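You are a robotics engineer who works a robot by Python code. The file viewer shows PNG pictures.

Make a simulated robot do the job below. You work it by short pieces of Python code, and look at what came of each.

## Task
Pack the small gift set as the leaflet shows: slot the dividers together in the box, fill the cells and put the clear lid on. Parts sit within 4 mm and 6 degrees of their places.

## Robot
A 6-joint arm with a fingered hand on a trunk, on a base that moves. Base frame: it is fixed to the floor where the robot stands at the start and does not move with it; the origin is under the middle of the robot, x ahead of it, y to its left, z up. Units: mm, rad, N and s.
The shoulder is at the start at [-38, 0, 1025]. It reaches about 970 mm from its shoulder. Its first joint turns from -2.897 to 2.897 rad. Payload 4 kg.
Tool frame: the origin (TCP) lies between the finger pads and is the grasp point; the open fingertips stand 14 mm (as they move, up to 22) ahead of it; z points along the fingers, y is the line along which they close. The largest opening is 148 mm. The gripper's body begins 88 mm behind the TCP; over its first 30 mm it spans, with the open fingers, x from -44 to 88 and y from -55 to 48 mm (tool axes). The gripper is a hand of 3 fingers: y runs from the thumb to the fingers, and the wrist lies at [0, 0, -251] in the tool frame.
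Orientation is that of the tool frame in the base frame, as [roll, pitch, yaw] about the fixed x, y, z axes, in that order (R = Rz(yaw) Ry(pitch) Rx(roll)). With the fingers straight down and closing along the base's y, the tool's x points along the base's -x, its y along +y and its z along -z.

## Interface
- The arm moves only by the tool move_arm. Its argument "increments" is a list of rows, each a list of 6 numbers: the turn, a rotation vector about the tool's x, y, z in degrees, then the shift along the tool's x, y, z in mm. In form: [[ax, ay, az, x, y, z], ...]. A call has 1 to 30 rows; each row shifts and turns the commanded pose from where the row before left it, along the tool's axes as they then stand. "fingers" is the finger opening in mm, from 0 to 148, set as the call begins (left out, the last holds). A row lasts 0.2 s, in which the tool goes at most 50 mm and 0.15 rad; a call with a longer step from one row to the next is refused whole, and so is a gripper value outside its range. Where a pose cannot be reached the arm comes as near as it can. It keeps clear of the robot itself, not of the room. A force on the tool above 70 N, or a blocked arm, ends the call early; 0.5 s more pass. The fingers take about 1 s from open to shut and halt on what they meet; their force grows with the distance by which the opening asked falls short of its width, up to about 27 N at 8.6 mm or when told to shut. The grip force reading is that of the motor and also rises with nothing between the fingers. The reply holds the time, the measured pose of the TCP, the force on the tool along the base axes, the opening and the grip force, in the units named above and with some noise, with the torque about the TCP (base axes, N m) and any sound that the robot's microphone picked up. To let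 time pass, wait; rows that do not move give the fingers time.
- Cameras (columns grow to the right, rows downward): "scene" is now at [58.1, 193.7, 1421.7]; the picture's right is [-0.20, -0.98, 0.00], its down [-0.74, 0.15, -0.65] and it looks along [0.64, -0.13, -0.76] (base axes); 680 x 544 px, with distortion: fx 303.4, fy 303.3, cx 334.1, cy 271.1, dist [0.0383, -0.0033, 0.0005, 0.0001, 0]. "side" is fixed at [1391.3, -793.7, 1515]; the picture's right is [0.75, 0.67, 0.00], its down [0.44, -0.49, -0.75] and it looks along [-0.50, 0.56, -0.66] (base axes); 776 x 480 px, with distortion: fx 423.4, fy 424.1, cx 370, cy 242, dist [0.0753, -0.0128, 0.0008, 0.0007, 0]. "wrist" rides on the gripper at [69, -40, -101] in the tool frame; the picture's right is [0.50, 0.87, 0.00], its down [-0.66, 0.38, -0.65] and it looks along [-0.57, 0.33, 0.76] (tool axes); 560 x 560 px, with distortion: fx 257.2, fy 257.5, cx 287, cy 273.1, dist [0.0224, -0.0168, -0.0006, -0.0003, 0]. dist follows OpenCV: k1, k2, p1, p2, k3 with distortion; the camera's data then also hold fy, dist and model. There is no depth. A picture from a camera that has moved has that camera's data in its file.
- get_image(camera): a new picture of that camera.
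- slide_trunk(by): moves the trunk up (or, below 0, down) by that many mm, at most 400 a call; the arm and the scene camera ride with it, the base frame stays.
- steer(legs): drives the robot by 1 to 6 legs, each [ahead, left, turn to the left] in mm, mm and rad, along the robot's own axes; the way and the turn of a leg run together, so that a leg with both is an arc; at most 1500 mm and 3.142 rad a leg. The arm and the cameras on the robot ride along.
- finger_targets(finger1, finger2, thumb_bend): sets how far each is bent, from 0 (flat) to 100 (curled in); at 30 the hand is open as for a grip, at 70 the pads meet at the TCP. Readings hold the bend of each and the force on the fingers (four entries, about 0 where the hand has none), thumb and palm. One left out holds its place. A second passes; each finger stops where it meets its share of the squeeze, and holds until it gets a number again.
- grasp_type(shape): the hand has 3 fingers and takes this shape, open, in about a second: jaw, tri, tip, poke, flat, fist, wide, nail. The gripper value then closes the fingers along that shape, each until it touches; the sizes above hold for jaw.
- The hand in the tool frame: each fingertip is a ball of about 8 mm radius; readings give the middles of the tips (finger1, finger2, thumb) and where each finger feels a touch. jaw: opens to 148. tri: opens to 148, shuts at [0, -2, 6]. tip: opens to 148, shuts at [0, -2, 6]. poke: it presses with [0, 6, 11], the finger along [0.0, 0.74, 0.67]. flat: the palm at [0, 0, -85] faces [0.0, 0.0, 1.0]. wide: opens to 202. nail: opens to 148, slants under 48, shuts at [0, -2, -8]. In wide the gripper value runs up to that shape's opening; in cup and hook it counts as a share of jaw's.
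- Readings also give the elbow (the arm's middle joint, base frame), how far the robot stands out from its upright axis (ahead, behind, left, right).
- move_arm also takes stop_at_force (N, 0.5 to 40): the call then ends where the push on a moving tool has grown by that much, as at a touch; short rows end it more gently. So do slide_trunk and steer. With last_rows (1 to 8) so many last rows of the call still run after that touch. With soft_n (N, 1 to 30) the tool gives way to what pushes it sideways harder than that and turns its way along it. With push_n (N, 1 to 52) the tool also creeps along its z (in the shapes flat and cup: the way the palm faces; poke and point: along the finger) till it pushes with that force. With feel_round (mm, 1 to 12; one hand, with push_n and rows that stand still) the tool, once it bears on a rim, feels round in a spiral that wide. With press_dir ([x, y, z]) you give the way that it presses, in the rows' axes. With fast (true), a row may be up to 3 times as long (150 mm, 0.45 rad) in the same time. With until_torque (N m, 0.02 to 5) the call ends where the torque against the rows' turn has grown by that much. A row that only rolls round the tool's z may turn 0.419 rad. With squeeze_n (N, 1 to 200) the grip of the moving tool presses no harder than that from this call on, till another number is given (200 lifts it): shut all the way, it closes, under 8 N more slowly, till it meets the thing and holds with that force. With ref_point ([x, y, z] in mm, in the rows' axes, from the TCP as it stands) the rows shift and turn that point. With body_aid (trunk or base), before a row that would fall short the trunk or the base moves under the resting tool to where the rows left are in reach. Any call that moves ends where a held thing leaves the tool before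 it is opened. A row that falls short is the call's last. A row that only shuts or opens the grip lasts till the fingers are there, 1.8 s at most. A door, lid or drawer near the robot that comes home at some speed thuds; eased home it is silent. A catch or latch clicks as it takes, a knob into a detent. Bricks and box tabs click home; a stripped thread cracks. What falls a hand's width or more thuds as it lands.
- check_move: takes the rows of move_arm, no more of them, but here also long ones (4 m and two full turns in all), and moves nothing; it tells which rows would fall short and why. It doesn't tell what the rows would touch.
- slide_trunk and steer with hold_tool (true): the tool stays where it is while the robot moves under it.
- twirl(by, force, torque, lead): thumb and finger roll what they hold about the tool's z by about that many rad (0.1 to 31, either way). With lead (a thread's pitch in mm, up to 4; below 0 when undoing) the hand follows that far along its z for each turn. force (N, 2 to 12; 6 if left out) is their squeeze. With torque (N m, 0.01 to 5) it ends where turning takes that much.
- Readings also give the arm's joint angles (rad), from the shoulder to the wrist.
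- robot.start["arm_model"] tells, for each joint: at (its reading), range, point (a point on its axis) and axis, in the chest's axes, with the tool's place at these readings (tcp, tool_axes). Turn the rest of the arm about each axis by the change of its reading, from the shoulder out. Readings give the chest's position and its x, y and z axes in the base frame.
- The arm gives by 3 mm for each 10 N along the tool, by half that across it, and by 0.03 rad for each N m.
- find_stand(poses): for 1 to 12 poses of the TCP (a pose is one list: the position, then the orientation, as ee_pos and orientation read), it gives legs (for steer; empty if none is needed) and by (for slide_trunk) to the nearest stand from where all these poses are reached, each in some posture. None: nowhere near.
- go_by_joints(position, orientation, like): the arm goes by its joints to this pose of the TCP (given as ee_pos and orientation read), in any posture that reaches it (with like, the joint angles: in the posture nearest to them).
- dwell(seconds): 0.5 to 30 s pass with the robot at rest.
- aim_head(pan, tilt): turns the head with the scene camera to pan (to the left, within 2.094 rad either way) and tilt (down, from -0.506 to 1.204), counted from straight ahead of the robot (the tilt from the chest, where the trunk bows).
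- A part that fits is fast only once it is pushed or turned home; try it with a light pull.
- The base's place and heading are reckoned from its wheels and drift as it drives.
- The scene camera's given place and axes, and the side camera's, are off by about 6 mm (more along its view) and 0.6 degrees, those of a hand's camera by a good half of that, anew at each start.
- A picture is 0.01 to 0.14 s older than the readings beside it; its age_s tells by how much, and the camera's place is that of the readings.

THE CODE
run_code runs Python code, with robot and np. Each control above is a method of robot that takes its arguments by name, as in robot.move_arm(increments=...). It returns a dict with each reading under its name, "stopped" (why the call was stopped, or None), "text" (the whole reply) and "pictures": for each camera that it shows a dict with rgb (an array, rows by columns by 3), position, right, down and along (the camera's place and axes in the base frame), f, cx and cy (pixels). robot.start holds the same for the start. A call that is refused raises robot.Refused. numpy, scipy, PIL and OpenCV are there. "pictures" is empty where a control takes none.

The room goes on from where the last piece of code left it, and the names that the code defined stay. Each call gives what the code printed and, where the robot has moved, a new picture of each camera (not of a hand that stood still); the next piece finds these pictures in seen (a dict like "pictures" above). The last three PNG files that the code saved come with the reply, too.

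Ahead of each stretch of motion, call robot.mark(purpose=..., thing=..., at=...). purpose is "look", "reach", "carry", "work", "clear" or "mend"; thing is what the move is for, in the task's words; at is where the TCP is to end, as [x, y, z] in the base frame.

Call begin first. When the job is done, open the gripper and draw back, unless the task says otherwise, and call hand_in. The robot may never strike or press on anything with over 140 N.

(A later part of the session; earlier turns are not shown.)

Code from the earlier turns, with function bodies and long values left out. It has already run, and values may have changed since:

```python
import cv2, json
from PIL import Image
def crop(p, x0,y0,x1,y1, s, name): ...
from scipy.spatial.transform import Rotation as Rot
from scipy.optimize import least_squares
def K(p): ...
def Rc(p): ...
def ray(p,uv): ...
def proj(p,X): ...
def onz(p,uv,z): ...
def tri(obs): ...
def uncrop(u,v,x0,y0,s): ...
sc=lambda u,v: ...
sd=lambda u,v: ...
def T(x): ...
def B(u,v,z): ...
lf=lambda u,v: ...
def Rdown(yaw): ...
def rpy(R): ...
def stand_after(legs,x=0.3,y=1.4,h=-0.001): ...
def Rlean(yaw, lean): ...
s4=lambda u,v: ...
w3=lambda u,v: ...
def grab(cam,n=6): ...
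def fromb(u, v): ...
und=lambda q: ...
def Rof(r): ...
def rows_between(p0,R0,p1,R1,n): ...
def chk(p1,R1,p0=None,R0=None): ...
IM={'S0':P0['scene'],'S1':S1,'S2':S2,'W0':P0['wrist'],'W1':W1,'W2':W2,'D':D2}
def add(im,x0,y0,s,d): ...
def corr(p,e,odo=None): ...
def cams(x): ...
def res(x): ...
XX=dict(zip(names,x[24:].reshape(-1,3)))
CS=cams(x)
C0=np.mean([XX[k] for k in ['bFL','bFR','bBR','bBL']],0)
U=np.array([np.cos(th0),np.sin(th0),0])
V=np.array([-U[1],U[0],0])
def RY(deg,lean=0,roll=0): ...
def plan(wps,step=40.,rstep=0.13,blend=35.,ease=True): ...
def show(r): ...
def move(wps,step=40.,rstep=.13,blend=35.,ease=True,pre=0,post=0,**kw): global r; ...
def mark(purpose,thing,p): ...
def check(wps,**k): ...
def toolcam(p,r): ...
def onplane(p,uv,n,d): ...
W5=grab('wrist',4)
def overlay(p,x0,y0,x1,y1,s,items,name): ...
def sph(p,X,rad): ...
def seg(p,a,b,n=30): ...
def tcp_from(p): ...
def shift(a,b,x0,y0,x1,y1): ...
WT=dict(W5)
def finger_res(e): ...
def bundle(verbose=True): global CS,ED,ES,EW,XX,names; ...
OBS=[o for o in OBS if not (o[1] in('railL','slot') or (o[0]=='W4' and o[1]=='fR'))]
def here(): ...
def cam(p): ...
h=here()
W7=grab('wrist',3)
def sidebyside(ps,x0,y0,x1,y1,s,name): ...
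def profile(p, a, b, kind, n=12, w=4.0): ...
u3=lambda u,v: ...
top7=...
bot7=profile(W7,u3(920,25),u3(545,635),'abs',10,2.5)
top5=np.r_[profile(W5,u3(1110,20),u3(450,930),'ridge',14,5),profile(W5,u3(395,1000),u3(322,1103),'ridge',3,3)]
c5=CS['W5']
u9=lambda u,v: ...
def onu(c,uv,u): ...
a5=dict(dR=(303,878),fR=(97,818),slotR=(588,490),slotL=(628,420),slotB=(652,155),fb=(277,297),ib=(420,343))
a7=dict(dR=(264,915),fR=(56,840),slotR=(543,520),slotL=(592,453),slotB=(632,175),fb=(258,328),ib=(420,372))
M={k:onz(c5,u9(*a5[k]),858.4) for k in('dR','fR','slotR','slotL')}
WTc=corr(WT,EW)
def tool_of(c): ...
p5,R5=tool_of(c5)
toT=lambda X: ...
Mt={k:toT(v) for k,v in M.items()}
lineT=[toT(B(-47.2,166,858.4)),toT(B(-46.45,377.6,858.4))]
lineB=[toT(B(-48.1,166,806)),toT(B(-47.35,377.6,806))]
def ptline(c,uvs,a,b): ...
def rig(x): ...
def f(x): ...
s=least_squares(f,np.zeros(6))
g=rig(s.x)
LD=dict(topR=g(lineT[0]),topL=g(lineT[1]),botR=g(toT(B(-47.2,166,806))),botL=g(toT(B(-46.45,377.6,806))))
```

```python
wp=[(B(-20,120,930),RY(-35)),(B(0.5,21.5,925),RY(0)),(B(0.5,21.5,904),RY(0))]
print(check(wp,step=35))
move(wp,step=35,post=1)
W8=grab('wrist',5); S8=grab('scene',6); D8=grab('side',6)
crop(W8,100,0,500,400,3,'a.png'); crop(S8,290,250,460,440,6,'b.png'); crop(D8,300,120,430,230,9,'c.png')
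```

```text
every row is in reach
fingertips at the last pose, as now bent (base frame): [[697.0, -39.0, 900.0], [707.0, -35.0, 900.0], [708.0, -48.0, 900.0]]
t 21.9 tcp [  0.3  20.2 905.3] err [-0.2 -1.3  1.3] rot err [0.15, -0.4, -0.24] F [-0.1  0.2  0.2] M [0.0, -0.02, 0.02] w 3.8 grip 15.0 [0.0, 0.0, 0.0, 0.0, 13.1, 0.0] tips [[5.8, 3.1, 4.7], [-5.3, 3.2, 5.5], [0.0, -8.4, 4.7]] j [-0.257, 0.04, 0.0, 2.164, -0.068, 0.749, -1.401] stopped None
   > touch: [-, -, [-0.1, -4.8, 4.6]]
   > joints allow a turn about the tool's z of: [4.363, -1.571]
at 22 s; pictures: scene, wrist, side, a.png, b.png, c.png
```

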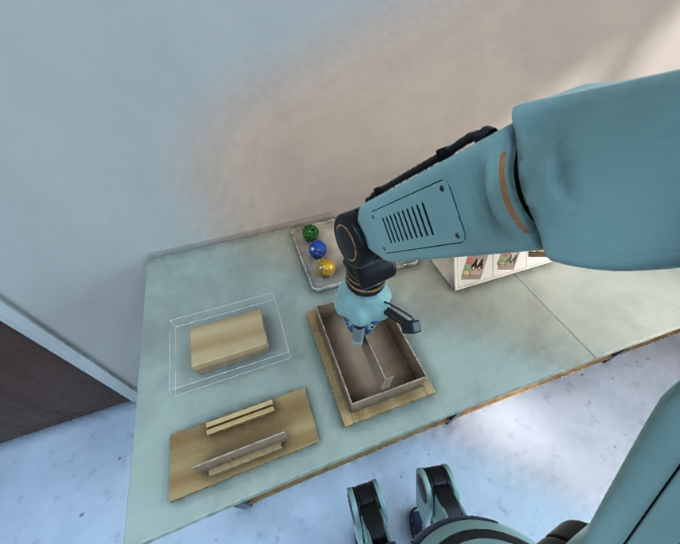

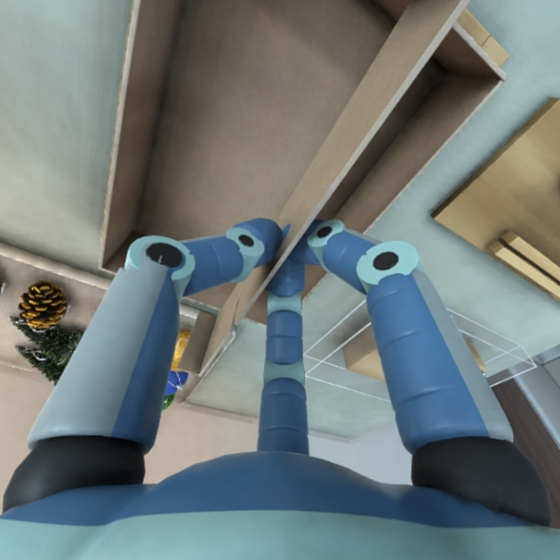

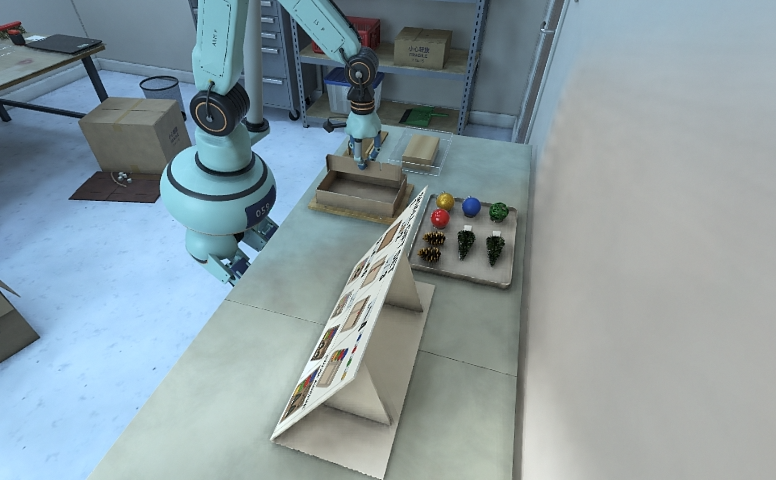

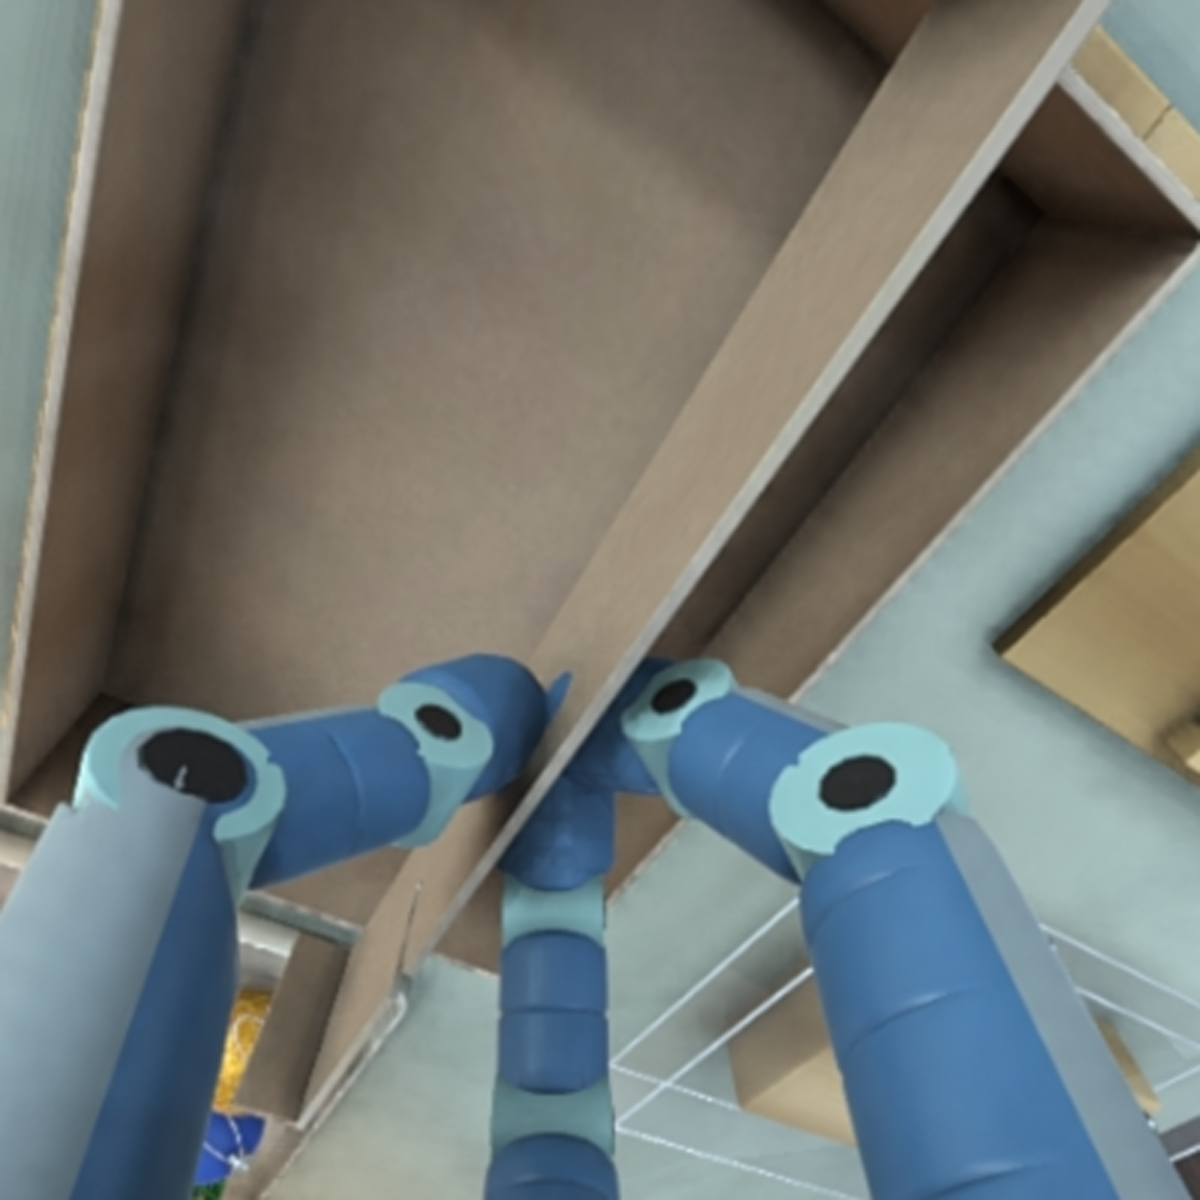

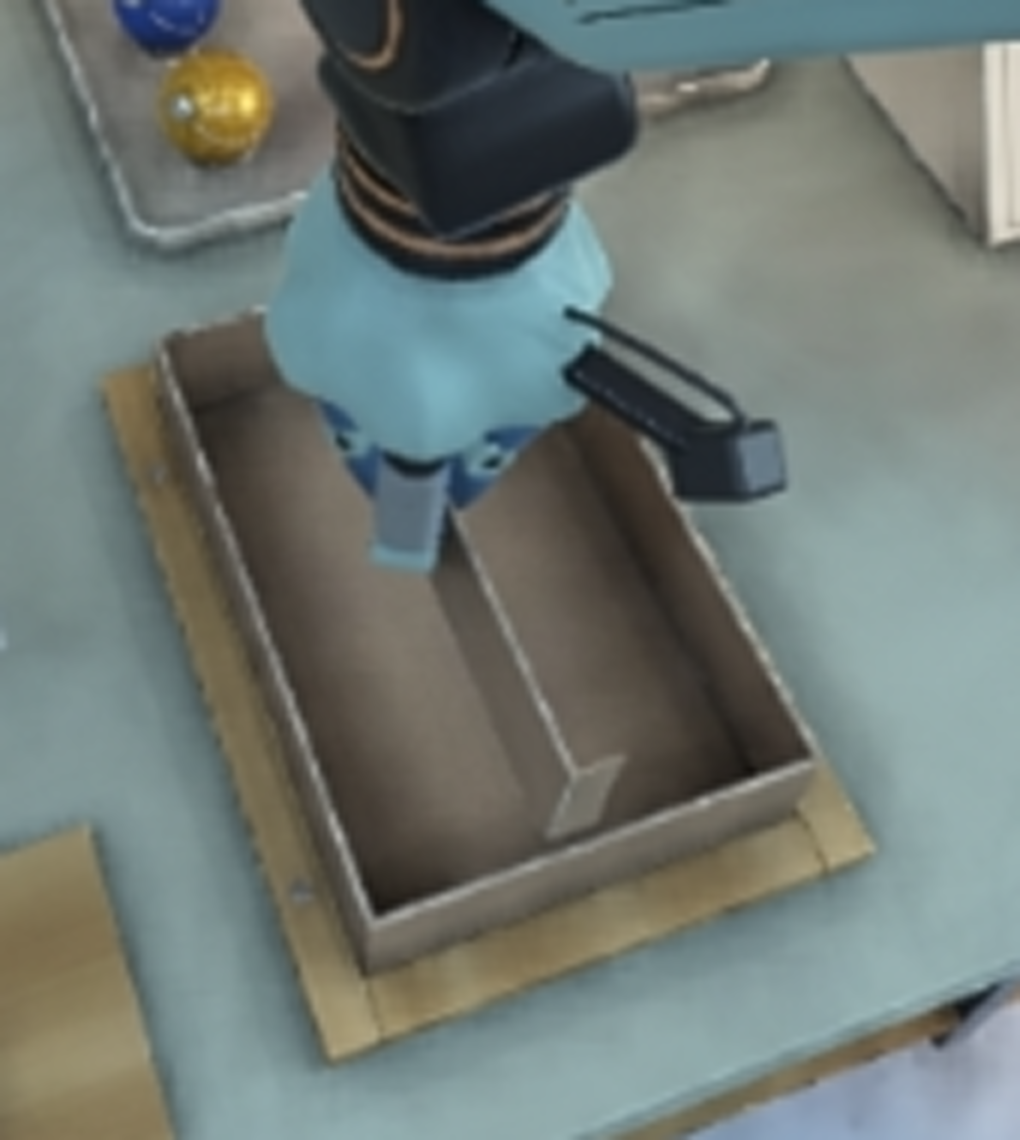

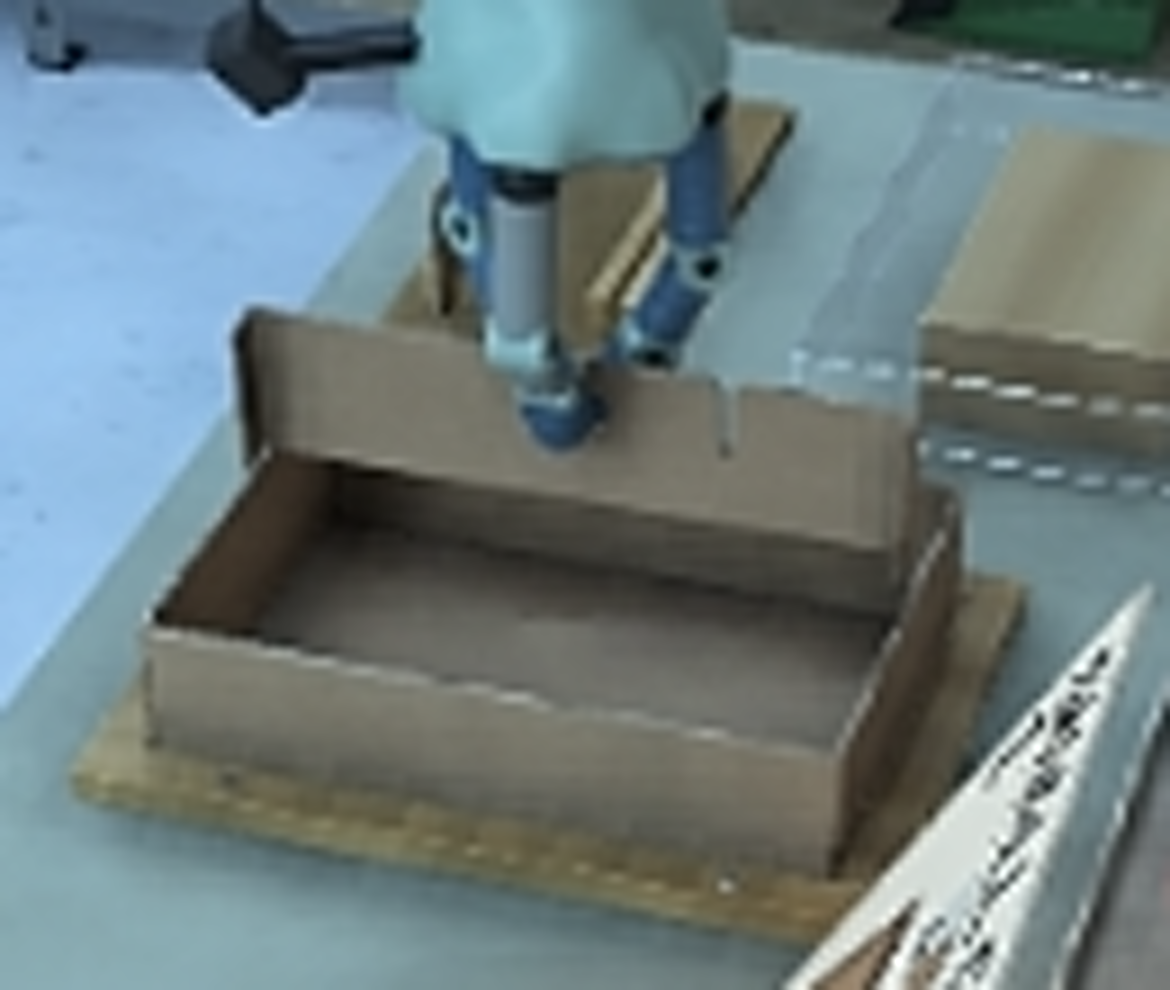

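```python
crop(W8,380,0,520,110,10,'a.png'); crop(W8,160,280,280,390,10,'b.png'); crop(S8,345,360,430,415,14,'c.png')
```

```text
at 22 s; pictures: a.png, b.png, c.png
```

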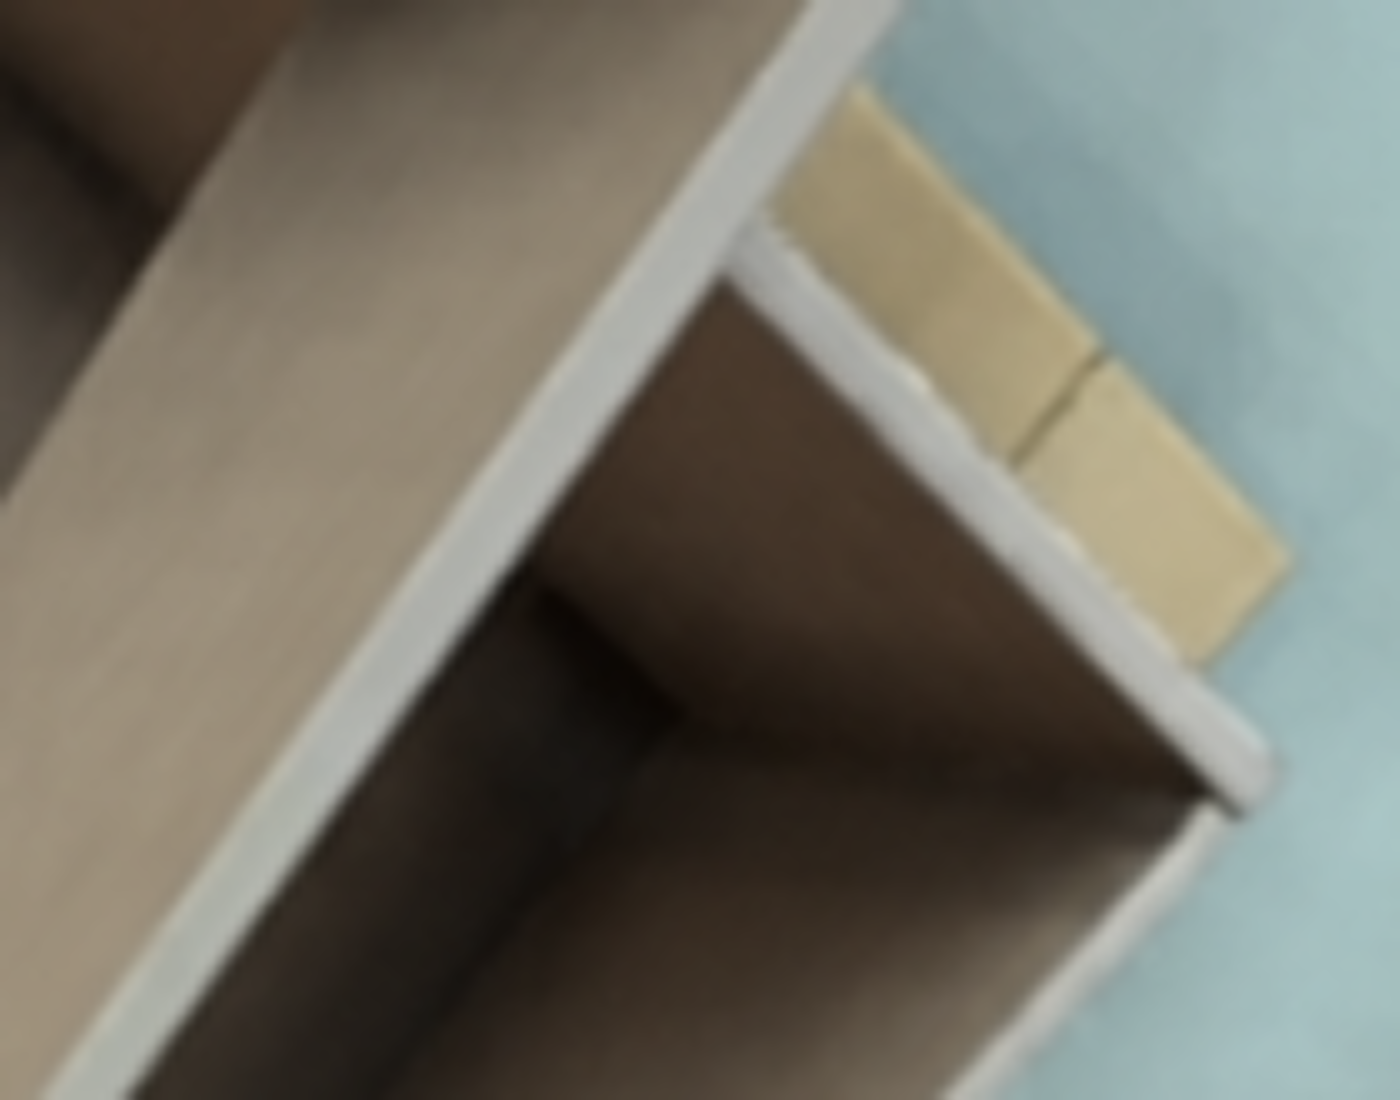

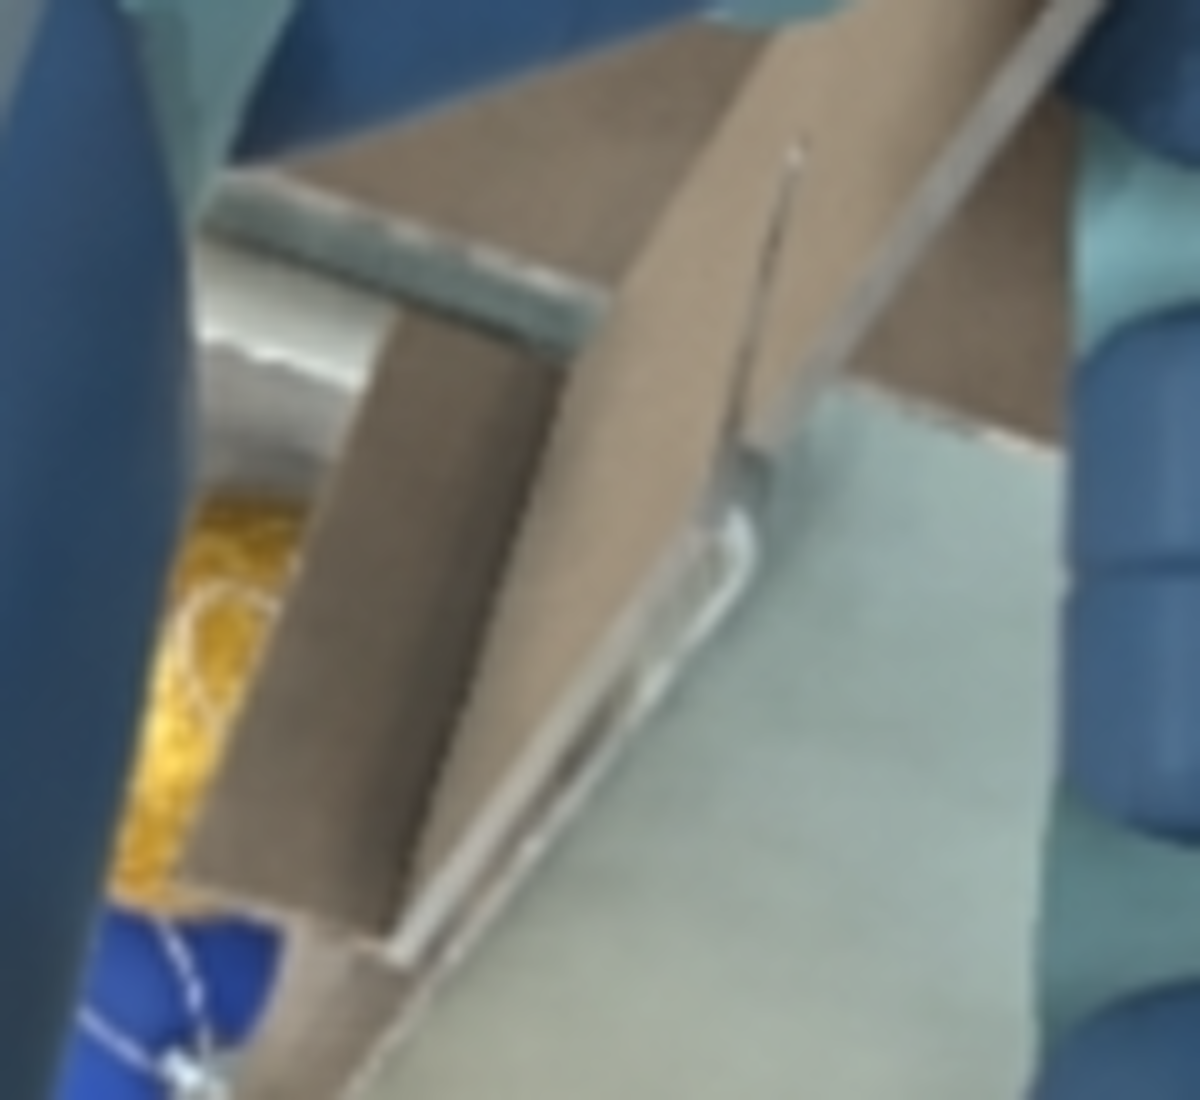

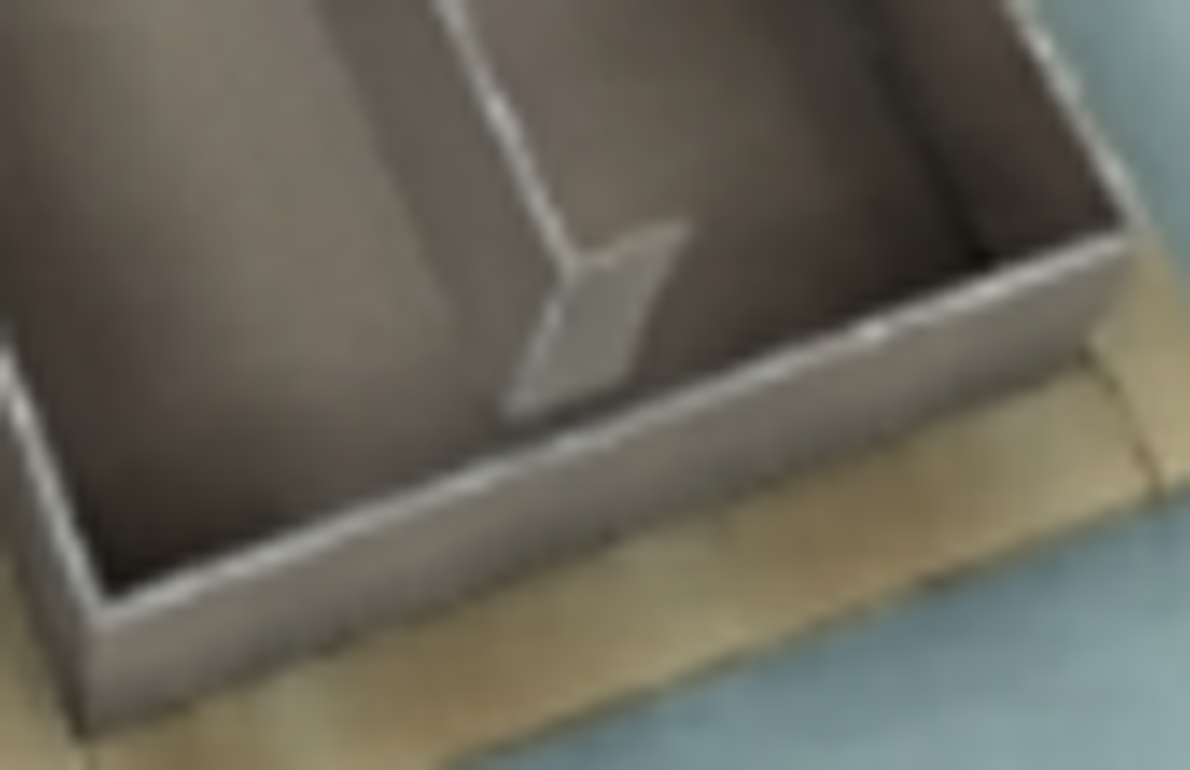

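```python
IM['W8']=W8; IM['W7']=W7; IM['S8']=S8
add('W8',380,0,10,dict(bFL=(1245,783),hFL=(1294,558)))
add('W8',100,0,3,dict(bBR=(3,808),rBR=(996,650),kFR=(613,1062),lFR=(618,1128)))
add('W7',100,0,3,dict(kFL=(1130,256),bBL=(644,1126),hBL=(691,1027),sR=(187,704)))
add('S8',290,250,6,dict(bFL=(373,920),bFR=(815,760),bBL=(160,342),hFL=(331,1063),hFR=(876,849),hBL=(103,378),gold=(216,107)))
OBS=[o for o in OBS if not (o[0]=='W7' and o[1]=='sR')]
x=bundle(); print()
c8=CS['W8']; zr=np.mean([XX[k][2] for k in('bFL','bFR','bBL','bBR')]); print('rim z',zr)
ua=lambda u,v:uncrop(u,v,380,0,10); ub=lambda u,v:uncrop(u,v,160,280,10)
fi=profile(W8,ua(760,315),ua(1170,755),'abs',5,2.5); fo=[ua(790,235),ua(1230,700)]
print('front inner',[T(onz(c8,q,zr))[:2].round(1).tolist() for q in fi],'outer',[T(onz(c8,q,zr))[:2].round(1).tolist() for q in fo])
bk=np.r_[profile(W8,ub(300,185),ub(580,288),'ridge',4,2),profile(W8,ub(880,395),ub(1030,447),'ridge',3,2)]
print('back mid',[T(onz(c8,q,zr))[:2].round(1).tolist() for q in bk])
rt=profile(W8,u3(100,30),u3(14,740),'ridge',6,4); lt=profile(W8,u3(1170,270),u3(820,672),'ridge',5,3)
print('right',[T(onz(c8,q,zr))[:2].round(1).tolist() for q in rt]); print('left',[T(onz(c8,q,zr))[:2].round(1).tolist() for q in lt])
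p8,R8=tool_of(c8); print('tcp',T(p8)); 
for k,v in LD.items(): print(k,T(p8+R8@v))
cS=CS['S8']; cD=corr(CS['D'],np.zeros(6))
uc=lambda u,v:uncrop(u,v,345,360,14); ud=lambda u,v:uncrop(u,v,300,120,9)
print('near bottom',*[(T(a),b) for a,b in [tri([(c8,ua(318,15)),(cS,uc(512,412))]),tri([(cS,uc(512,412)),(cD,ud(266,447))])]])
print('near top',*[(T(a),b) for a,b in [tri([(cS,uc(572,272)),(cD,ud(250,310))])]])
print('far bottom inner', T(onplane(c8,ub(572,368),V,C0@V+18.7)), 'far top',T(onplane(c8,ub(397,962),V,C0@V+17.5)))
```

```text
[-1.5059, -2.0326, 4.27, -0.0064, -0.0034, 0.0046, 1.8518, 1.9965, 6.5138, -0.0021, -0.0008, 0.0007, -1.2517, -1.2256, 3.9566, -0.0058, 0.007, -0.0015, -0.5986, 0.1898, 0.0072, -0.5139, -0.8846, 0.004] 2.048986393250782
bBL [112.1  74.8 855.1]; bBR [111.9 -72.7 855.2]; bFL [-103.8   75.7  854.9]; bFR [-104.   -73.   853.7]; blue [306.2  12.4 829.7]; dL [-45.5 376.9 858.1]; dR [-45.9 165.2 858.3]; fL [-60.7 376.1 858.5]; fR [-61.3 165.3 859. ]; gold [236.1  12.8 830.2]; green [377.4  12.5 829.1]; hBL [131.6  95.  811.2]; hBR [134.1 -91.8 805.9]; hFL [-124.2   96.1  809.5]; hFR [-123.9  -93.7  808.1]; kBL [196.2 382.3 814.1]; kBR [193.3 157.6 816.3]; kFL [ 36.5 383.  815.3]; kFR [ 36.4 157.9 814.2]; lBL [194.3 382.5 842.7]; lBR [193.1 157.1 844.2]; lFL [ 36.9 383.8 842.3]; lFR [ 36.7 157.2 842.3]; rBR [-30.3 147.3 802.9]; rFL [-127.9  395.3  805.1]; rFR [-128.9  147.   803.9]; railR [-55.6 208.8 815.8]; red [235.6 -62.4 830.6]; sL [-107.1  343.7  858.1]; sR [-107.3  199.3  858.2]; slotB [-46.8 224.1 832.8]; slotL [-46.3 228.6 859.2]; slotR [-45.7 220.4 858.1]; sslot [-108.6  289.5  833.9]; 
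out S0 dL [-1.   0.4]
out W0 hFR [-0.2  1.1]
out W0 hFL [0.3 1.2]
out W2 hFL [ 0.1 -1.1]
out W4 bFL [-0.7 -0.8]
out W4 railR [-1.4 -0.2]
out W8 kFR [ 84.1 -73.4]
out W8 lFR [ 90.9 -74.3]
out W7 bBL [-1.2 -0.1]
S0 [-0.2 -0.1 -0.2 -0.1 -0.9  0.3]; S1 [ 0.1  0.1 -0.1  0.1  0.2 -0.5]; S2 [ 0.1 -0.1  0.3 -0.1  0.6  0.5]; W0 [-0.2  0.  -0.2  0.4 -0.4 -0.6]; W1 [-0.1  0.2 -0.  -0.8 -0.3  0.6]; W2 [-0.  -0.1 -0.1  0.4 -0.1 -0.5]; D [-0.  -0.   0.  -0.2  0.3 -0.1]; W3 [ 0.3  0.5  0.3 -1.5  0.3  0.4]; W4 [0.5 0.5 0.2 0.2 0.9 0.9]; W5 [0.1 0.  0.  0.  0.1 0.2]; W8 [ 0.6 -0.5  0.3  0.8  0.9 -0.5]; W7 [-0.9 -0.4 -0.3  0.1 -1.2 -0.4]; S8 [ 0.   0.1  0.  -0.2 -0.  -0.1]; 
rim z 854.7237369977989
front inner [[-103.3, 43.2], [-103.3, 49.9], [-103.3, 56.9], [-103.2, 64.2], [-103.2, 71.9]] outer [[-105.5, 42.2], [-105.5, 72.3]]
back mid [[111.6, -7.1], [111.7, 0.8], [111.9, 9.0], [112.1, 17.3], [113.0, 45.7], [112.9, 53.1], [112.6, 60.6]]
right [[-43.7, -73.2], [-26.7, -72.9], [-6.5, -73.1], [18.1, -73.2], [49.0, -73.4], [89.0, -73.6]]
left [[-97.9, 75.4], [-82.0, 75.4], [-63.9, 75.6], [-42.8, 75.5], [-17.5, 75.6]]
tcp [  1.7  21.  903.6]
topR [109.7  16.7 915.3]
topL [-101.9   17.7  913. ]
botR [110.3  18.9 863. ]
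botL [-101.3   19.9  860.6]
near bottom (array([-99.4,  18.5, 860.8]), [1.0, 1.0]) (array([-101. ,   18.6,  864. ]), [0.0, 0.0])
near top (array([-102.4,   17.2,  913.2]), [0.2, 0.2])
far bottom inner [113.6  18.7 861.5] far top [113.6  17.5 913.9]
at 22 s; pictures: none, as the robot has not moved
```

```python
OBS=[o for o in OBS if not (o[0]=='W8' and o[1] in('kFR','lFR'))]
add('W8',100,0,3,dict(kBR=(613,1062),lBR=(618,1128)))
x=bundle(False); c8=CS['W8']; zr=np.mean([XX[k][2] for k in('bFL','bFR','bBL','bBR')]); print(zr,np.round(EW,4).tolist())
f_=np.mean([T(onz(c8,q,zr))[0] for q in fi]); b_=np.mean([T(onz(c8,q,zr))[0] for q in bk])-1.1
l_=np.mean([T(onz(c8,q,zr))[1] for q in lt]); r_=np.mean([T(onz(c8,q,zr))[1] for q in rt])
WTc=corr(WT,EW); p8,R8=tool_of(c8)
print('inner front/back',f_,b_,'sides',l_,r_,'tcp',T(p8),'cmd',here(),{k:T(p8+R8@v).round(1).tolist() for k,v in LD.items()})
print({k:T(XX[k]).round(1).tolist() for k in('bFL','bFR','bBL','bBR','sL','sR','sslot')})
h=here()
move([(B(h[0]-0.8,h[1]+1.0,898),RY(0,0,-1.2)),(B(h[0]-0.8,h[1]+1.5,886),RY(0,0,-2))],step=4,ease=False,stop_at_force=3)
```

```text
854.8116752259878 [1.8916, 1.7331, 6.0701, -0.0026, -0.0011, 0.0011]
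inner front/back -103.24281971340733 112.23817213170872 sides 75.55242835284791 -73.89696463950266 tcp [  1.5  20.3 904.5] cmd [  0.5  21.5 904. ] {'topR': [109.5, 15.9, 916.2], 'topL': [-102.1, 17.1, 914.0], 'botR': [110.1, 18.1, 863.9], 'botL': [-101.5, 19.3, 861.6]}
{'bFL': [-104.0, 76.1, 854.6], 'bFR': [-104.4, -72.8, 853.6], 'bBL': [111.9, 75.0, 855.2], 'bBR': [111.5, -73.2, 855.9], 'sL': [-107.5, 344.2, 858.0], 'sR': [-107.6, 199.7, 858.1], 'sslot': [-108.9, 289.9, 833.8]}
t 23.3 tcp [  1.3  23.4 887.2] err [1.6 0.4 1.2] rot err [-0.1, -0.06, 0.05] F [-0.3  0.   0.6] M [0.03, 0.02, 0.01] w 3.8 grip 15.5 [0.1, 0.0, 0.0, 0.0, 13.0, 0.0] tips [[5.8, 3.1, 4.7], [-5.3, 3.2, 5.5], [0.0, -8.4, 4.7]] j [-0.288, 0.082, 0.0, 2.175, -0.138, 0.712, -1.318] stopped None
   > touch: [-, -, [0.5, -3.9, 5.6]]
   > joints allow a turn about the tool's z of: [4.189, -1.571]
at 23 s; pictures: scene, wrist, side
```

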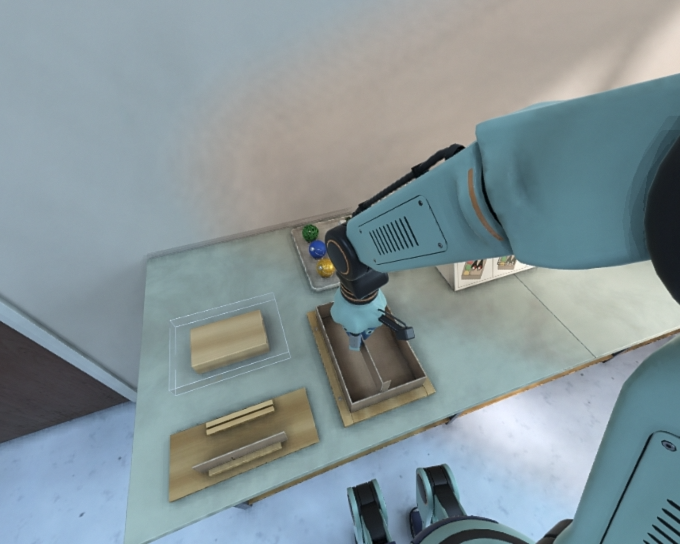

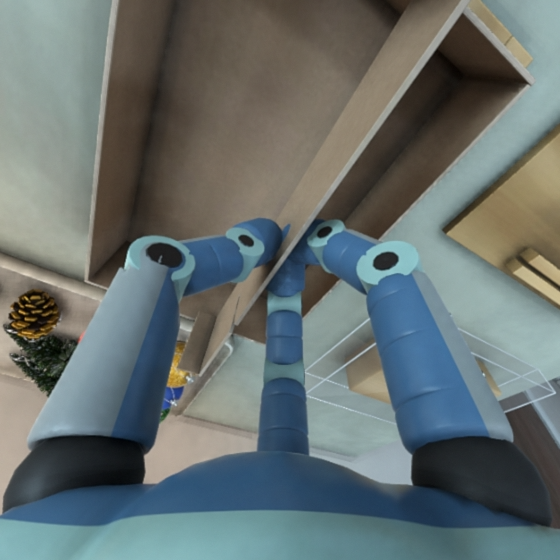

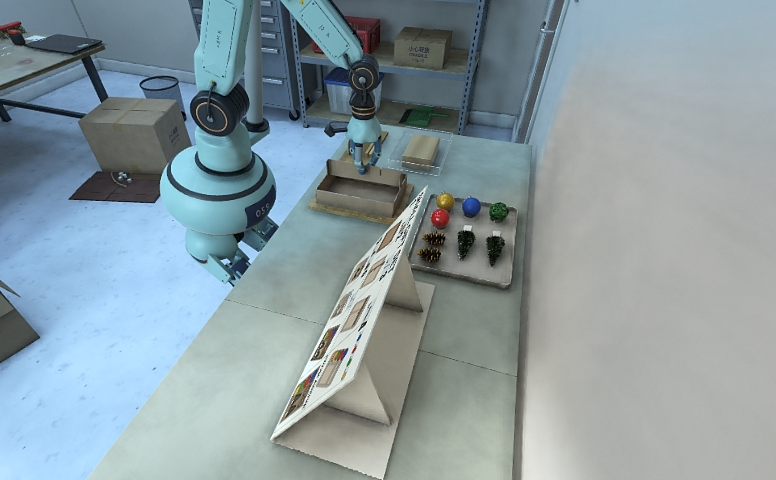

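```python
W9=grab('wrist',4); c9=cam(W9); p9,R9=tool_of(c9)
print('tcp',T(p9),{k:T(p9+R9@v).round(1).tolist() for k,v in LD.items()})
rt9=profile(W9,(113,10),(89,265),'ridge',6,4); lt9=profile(W9,(518,93),(400,225),'ridge',5,4)
print([T(onz(c9,q,zr))[:2].round(1).tolist() for q in rt9],[T(onz(c9,q,zr))[:2].round(1).tolist() for q in lt9])
h=here()
move([(B(h[0],h[1],852),RY(0,-0.3,-2))],step=5,ease=False,stop_at_force=4)
W10=grab('wrist',4); c10=cam(W10); p9,R9=tool_of(c10)
print('tcp',T(p9),{k:T(p9+R9@v).round(1).tolist() for k,v in LD.items()})
crop(W10,0,0,560,420,2.5,'a.png')
```

```text
tcp [  1.2  23.9 886.6] {'topR': [109.2, 19.9, 897.9], 'topL': [-102.4, 21.1, 896.8], 'botR': [109.5, 20.2, 845.5], 'botL': [-102.1, 21.3, 844.4]}
[[-42.5, -72.6], [-25.6, -72.6], [-5.3, -72.8], [19.8, -72.9], [52.1, -73.1], [95.2, -73.6]] [[-99.3, 76.5], [-85.6, 76.8], [-70.2, 76.5], [-52.3, 76.8], [-30.7, 80.4]]
t 25.1 tcp [  0.5  21.3 851.6] err [ 0.8 -1.7 -0.4] rot err [-0.1, -0.36, 0.06] F [ 0.4  0.2 -0.7] M [0.01, 0.02, 0.01] w 3.8 grip 15.4 [0.0, 0.0, 0.0, 0.0, 13.1, 0.0] tips [[5.8, 3.1, 4.7], [-5.3, 3.2, 5.5], [0.0, -8.4, 4.7]] j [-0.281, 0.154, 0.0, 2.204, -0.155, 0.611, -1.302] stopped None
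   > touch: [-, -, [-0.4, -3.3, 5.1]]
   > joints allow a turn about the tool's z of: [4.189, -1.571]
tcp [  0.3  21.8 851.6] {'topR': [108.4, 18.1, 862.8], 'topL': [-103.2, 18.9, 861.8], 'botR': [108.6, 18.2, 810.4], 'botL': [-103.0, 19.0, 809.4]}
at 25 s; pictures: scene, wrist, side, a.png
```

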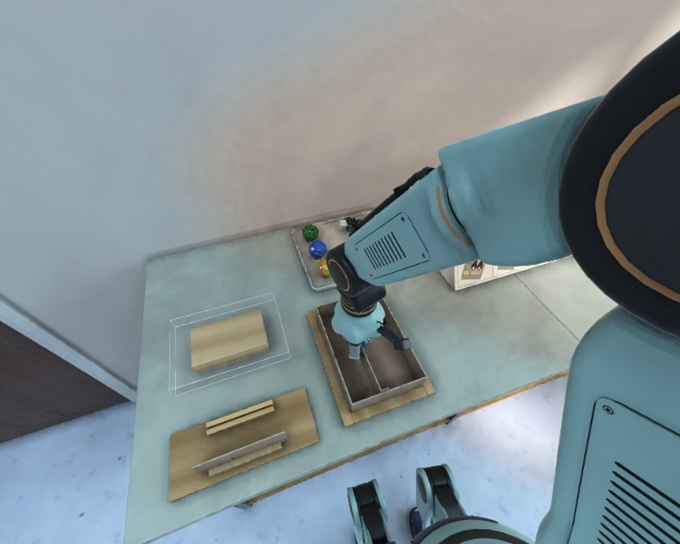

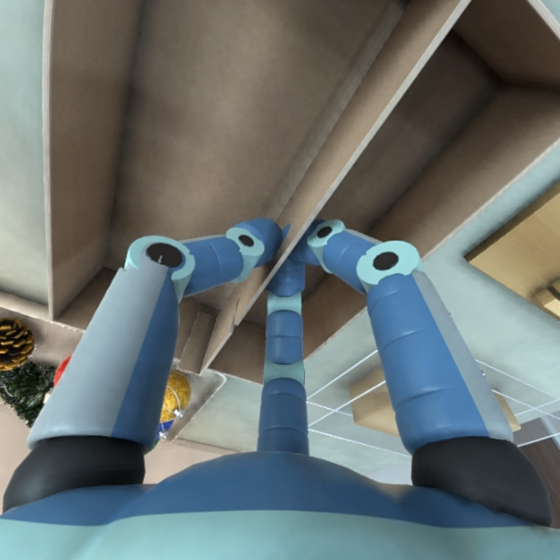

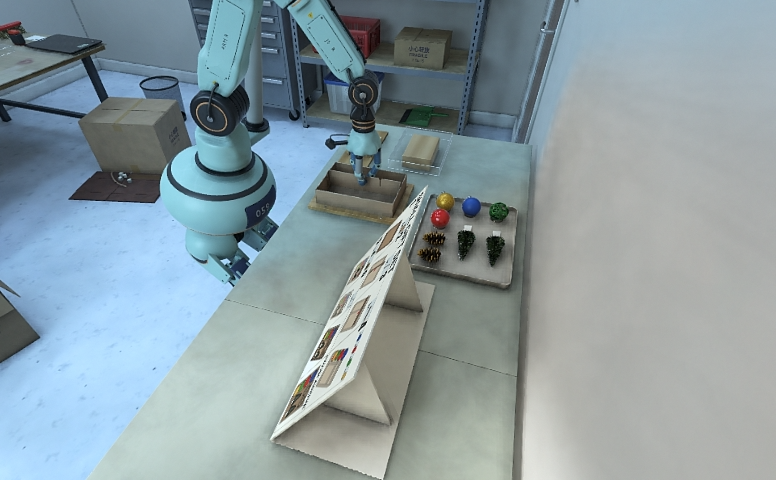

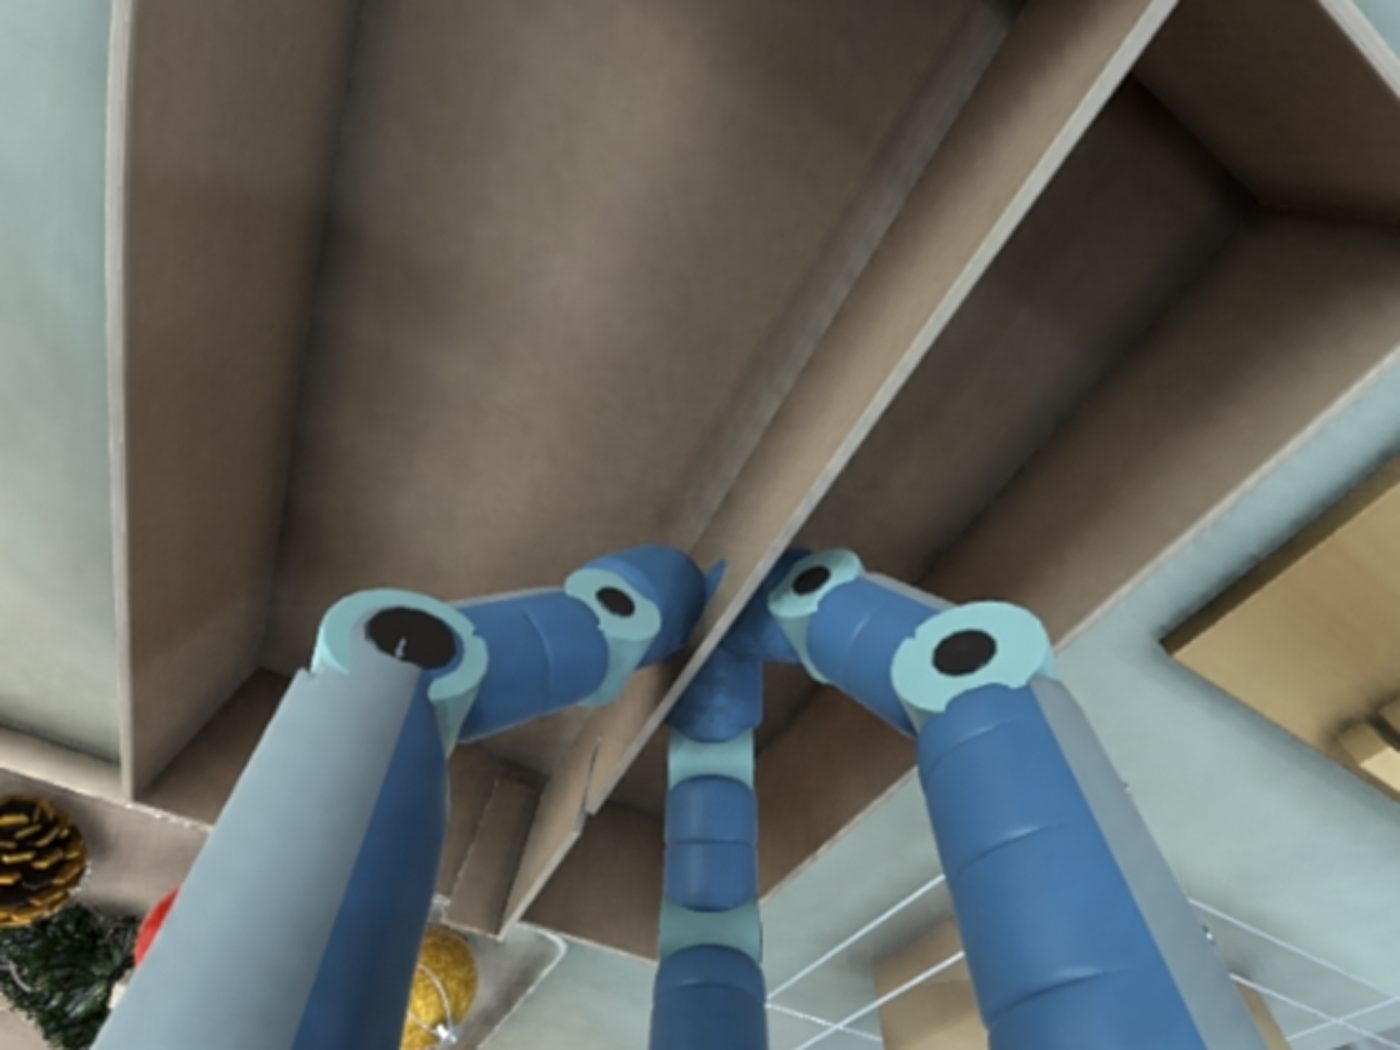

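```python
rt10=profile(W10,(48,10),(50,300),'ridge',6,5); lt10=profile(W10,(550,145),(435,250),'ridge',5,4)
a=np.array([T(onz(c10,q,zr))[:2] for q in rt10]); b=np.array([T(onz(c10,q,zr))[:2] for q in lt10]); print(a.T,b.T)
h=here()
move([(B(h[0]+0.7,h[1]+0.8,838),RY(0.1,-0.4,-2))],step=2,ease=False,stop_at_force=4)
W11=grab('wrist',4); c11=cam(W11); p9,R9=tool_of(c11)
print('tcp',T(p9),{k:T(p9+R9@v).round(1).tolist() for k,v in LD.items()})
crop(W11,0,0,560,420,2.5,'a.png')
```

```text
[[-40.7 -25.9  -7.8  15.3  46.4  90.7]
 [-74.  -73.9 -73.9 -74.2 -74.5 -74.7]] [[-87.7 -77.7 -66.7 -54.2 -39.7]
 [ 75.   75.3  75.2  75.   75. ]]
t 27.3 tcp [  1.3  22.9 843.3] err [ 0.9 -0.9  5.3] rot err [0.13, -0.17, -0.15] F [0.4 0.1 1.3] M [-0.02, -0.0, -0.03] w 3.9 grip 15.0 [0.1, 0.0, 0.0, 0.0, 13.8, 0.1] tips [[5.8, 3.1, 4.7], [-5.3, 3.2, 5.5], [0.0, -8.4, 4.7]] j [-0.279, 0.18, 0.0, 2.201, -0.15, 0.595, -1.304] stopped stopped in row 8: the force on the tool changed by as much as was asked; the commanded pose now lies on the row's line, as far along as the tool got
   > touch: [-, -, [0.1, -4.2, 5.7]]
   > joints allow a turn about the tool's z of: [4.189, -1.571]
   > stopped in row 8: the force on the tool changed by as much as was asked; the commanded pose now lies on the row's line, as far along as the tool got
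tcp [  1.5  22.9 842.2] {'topR': [109.6, 19.1, 852.8], 'topL': [-102.0, 19.8, 853.0], 'botR': [109.6, 19.4, 800.4], 'botL': [-102.0, 20.1, 800.6]}
at 27 s; pictures: scene, wrist, side, a.png
```

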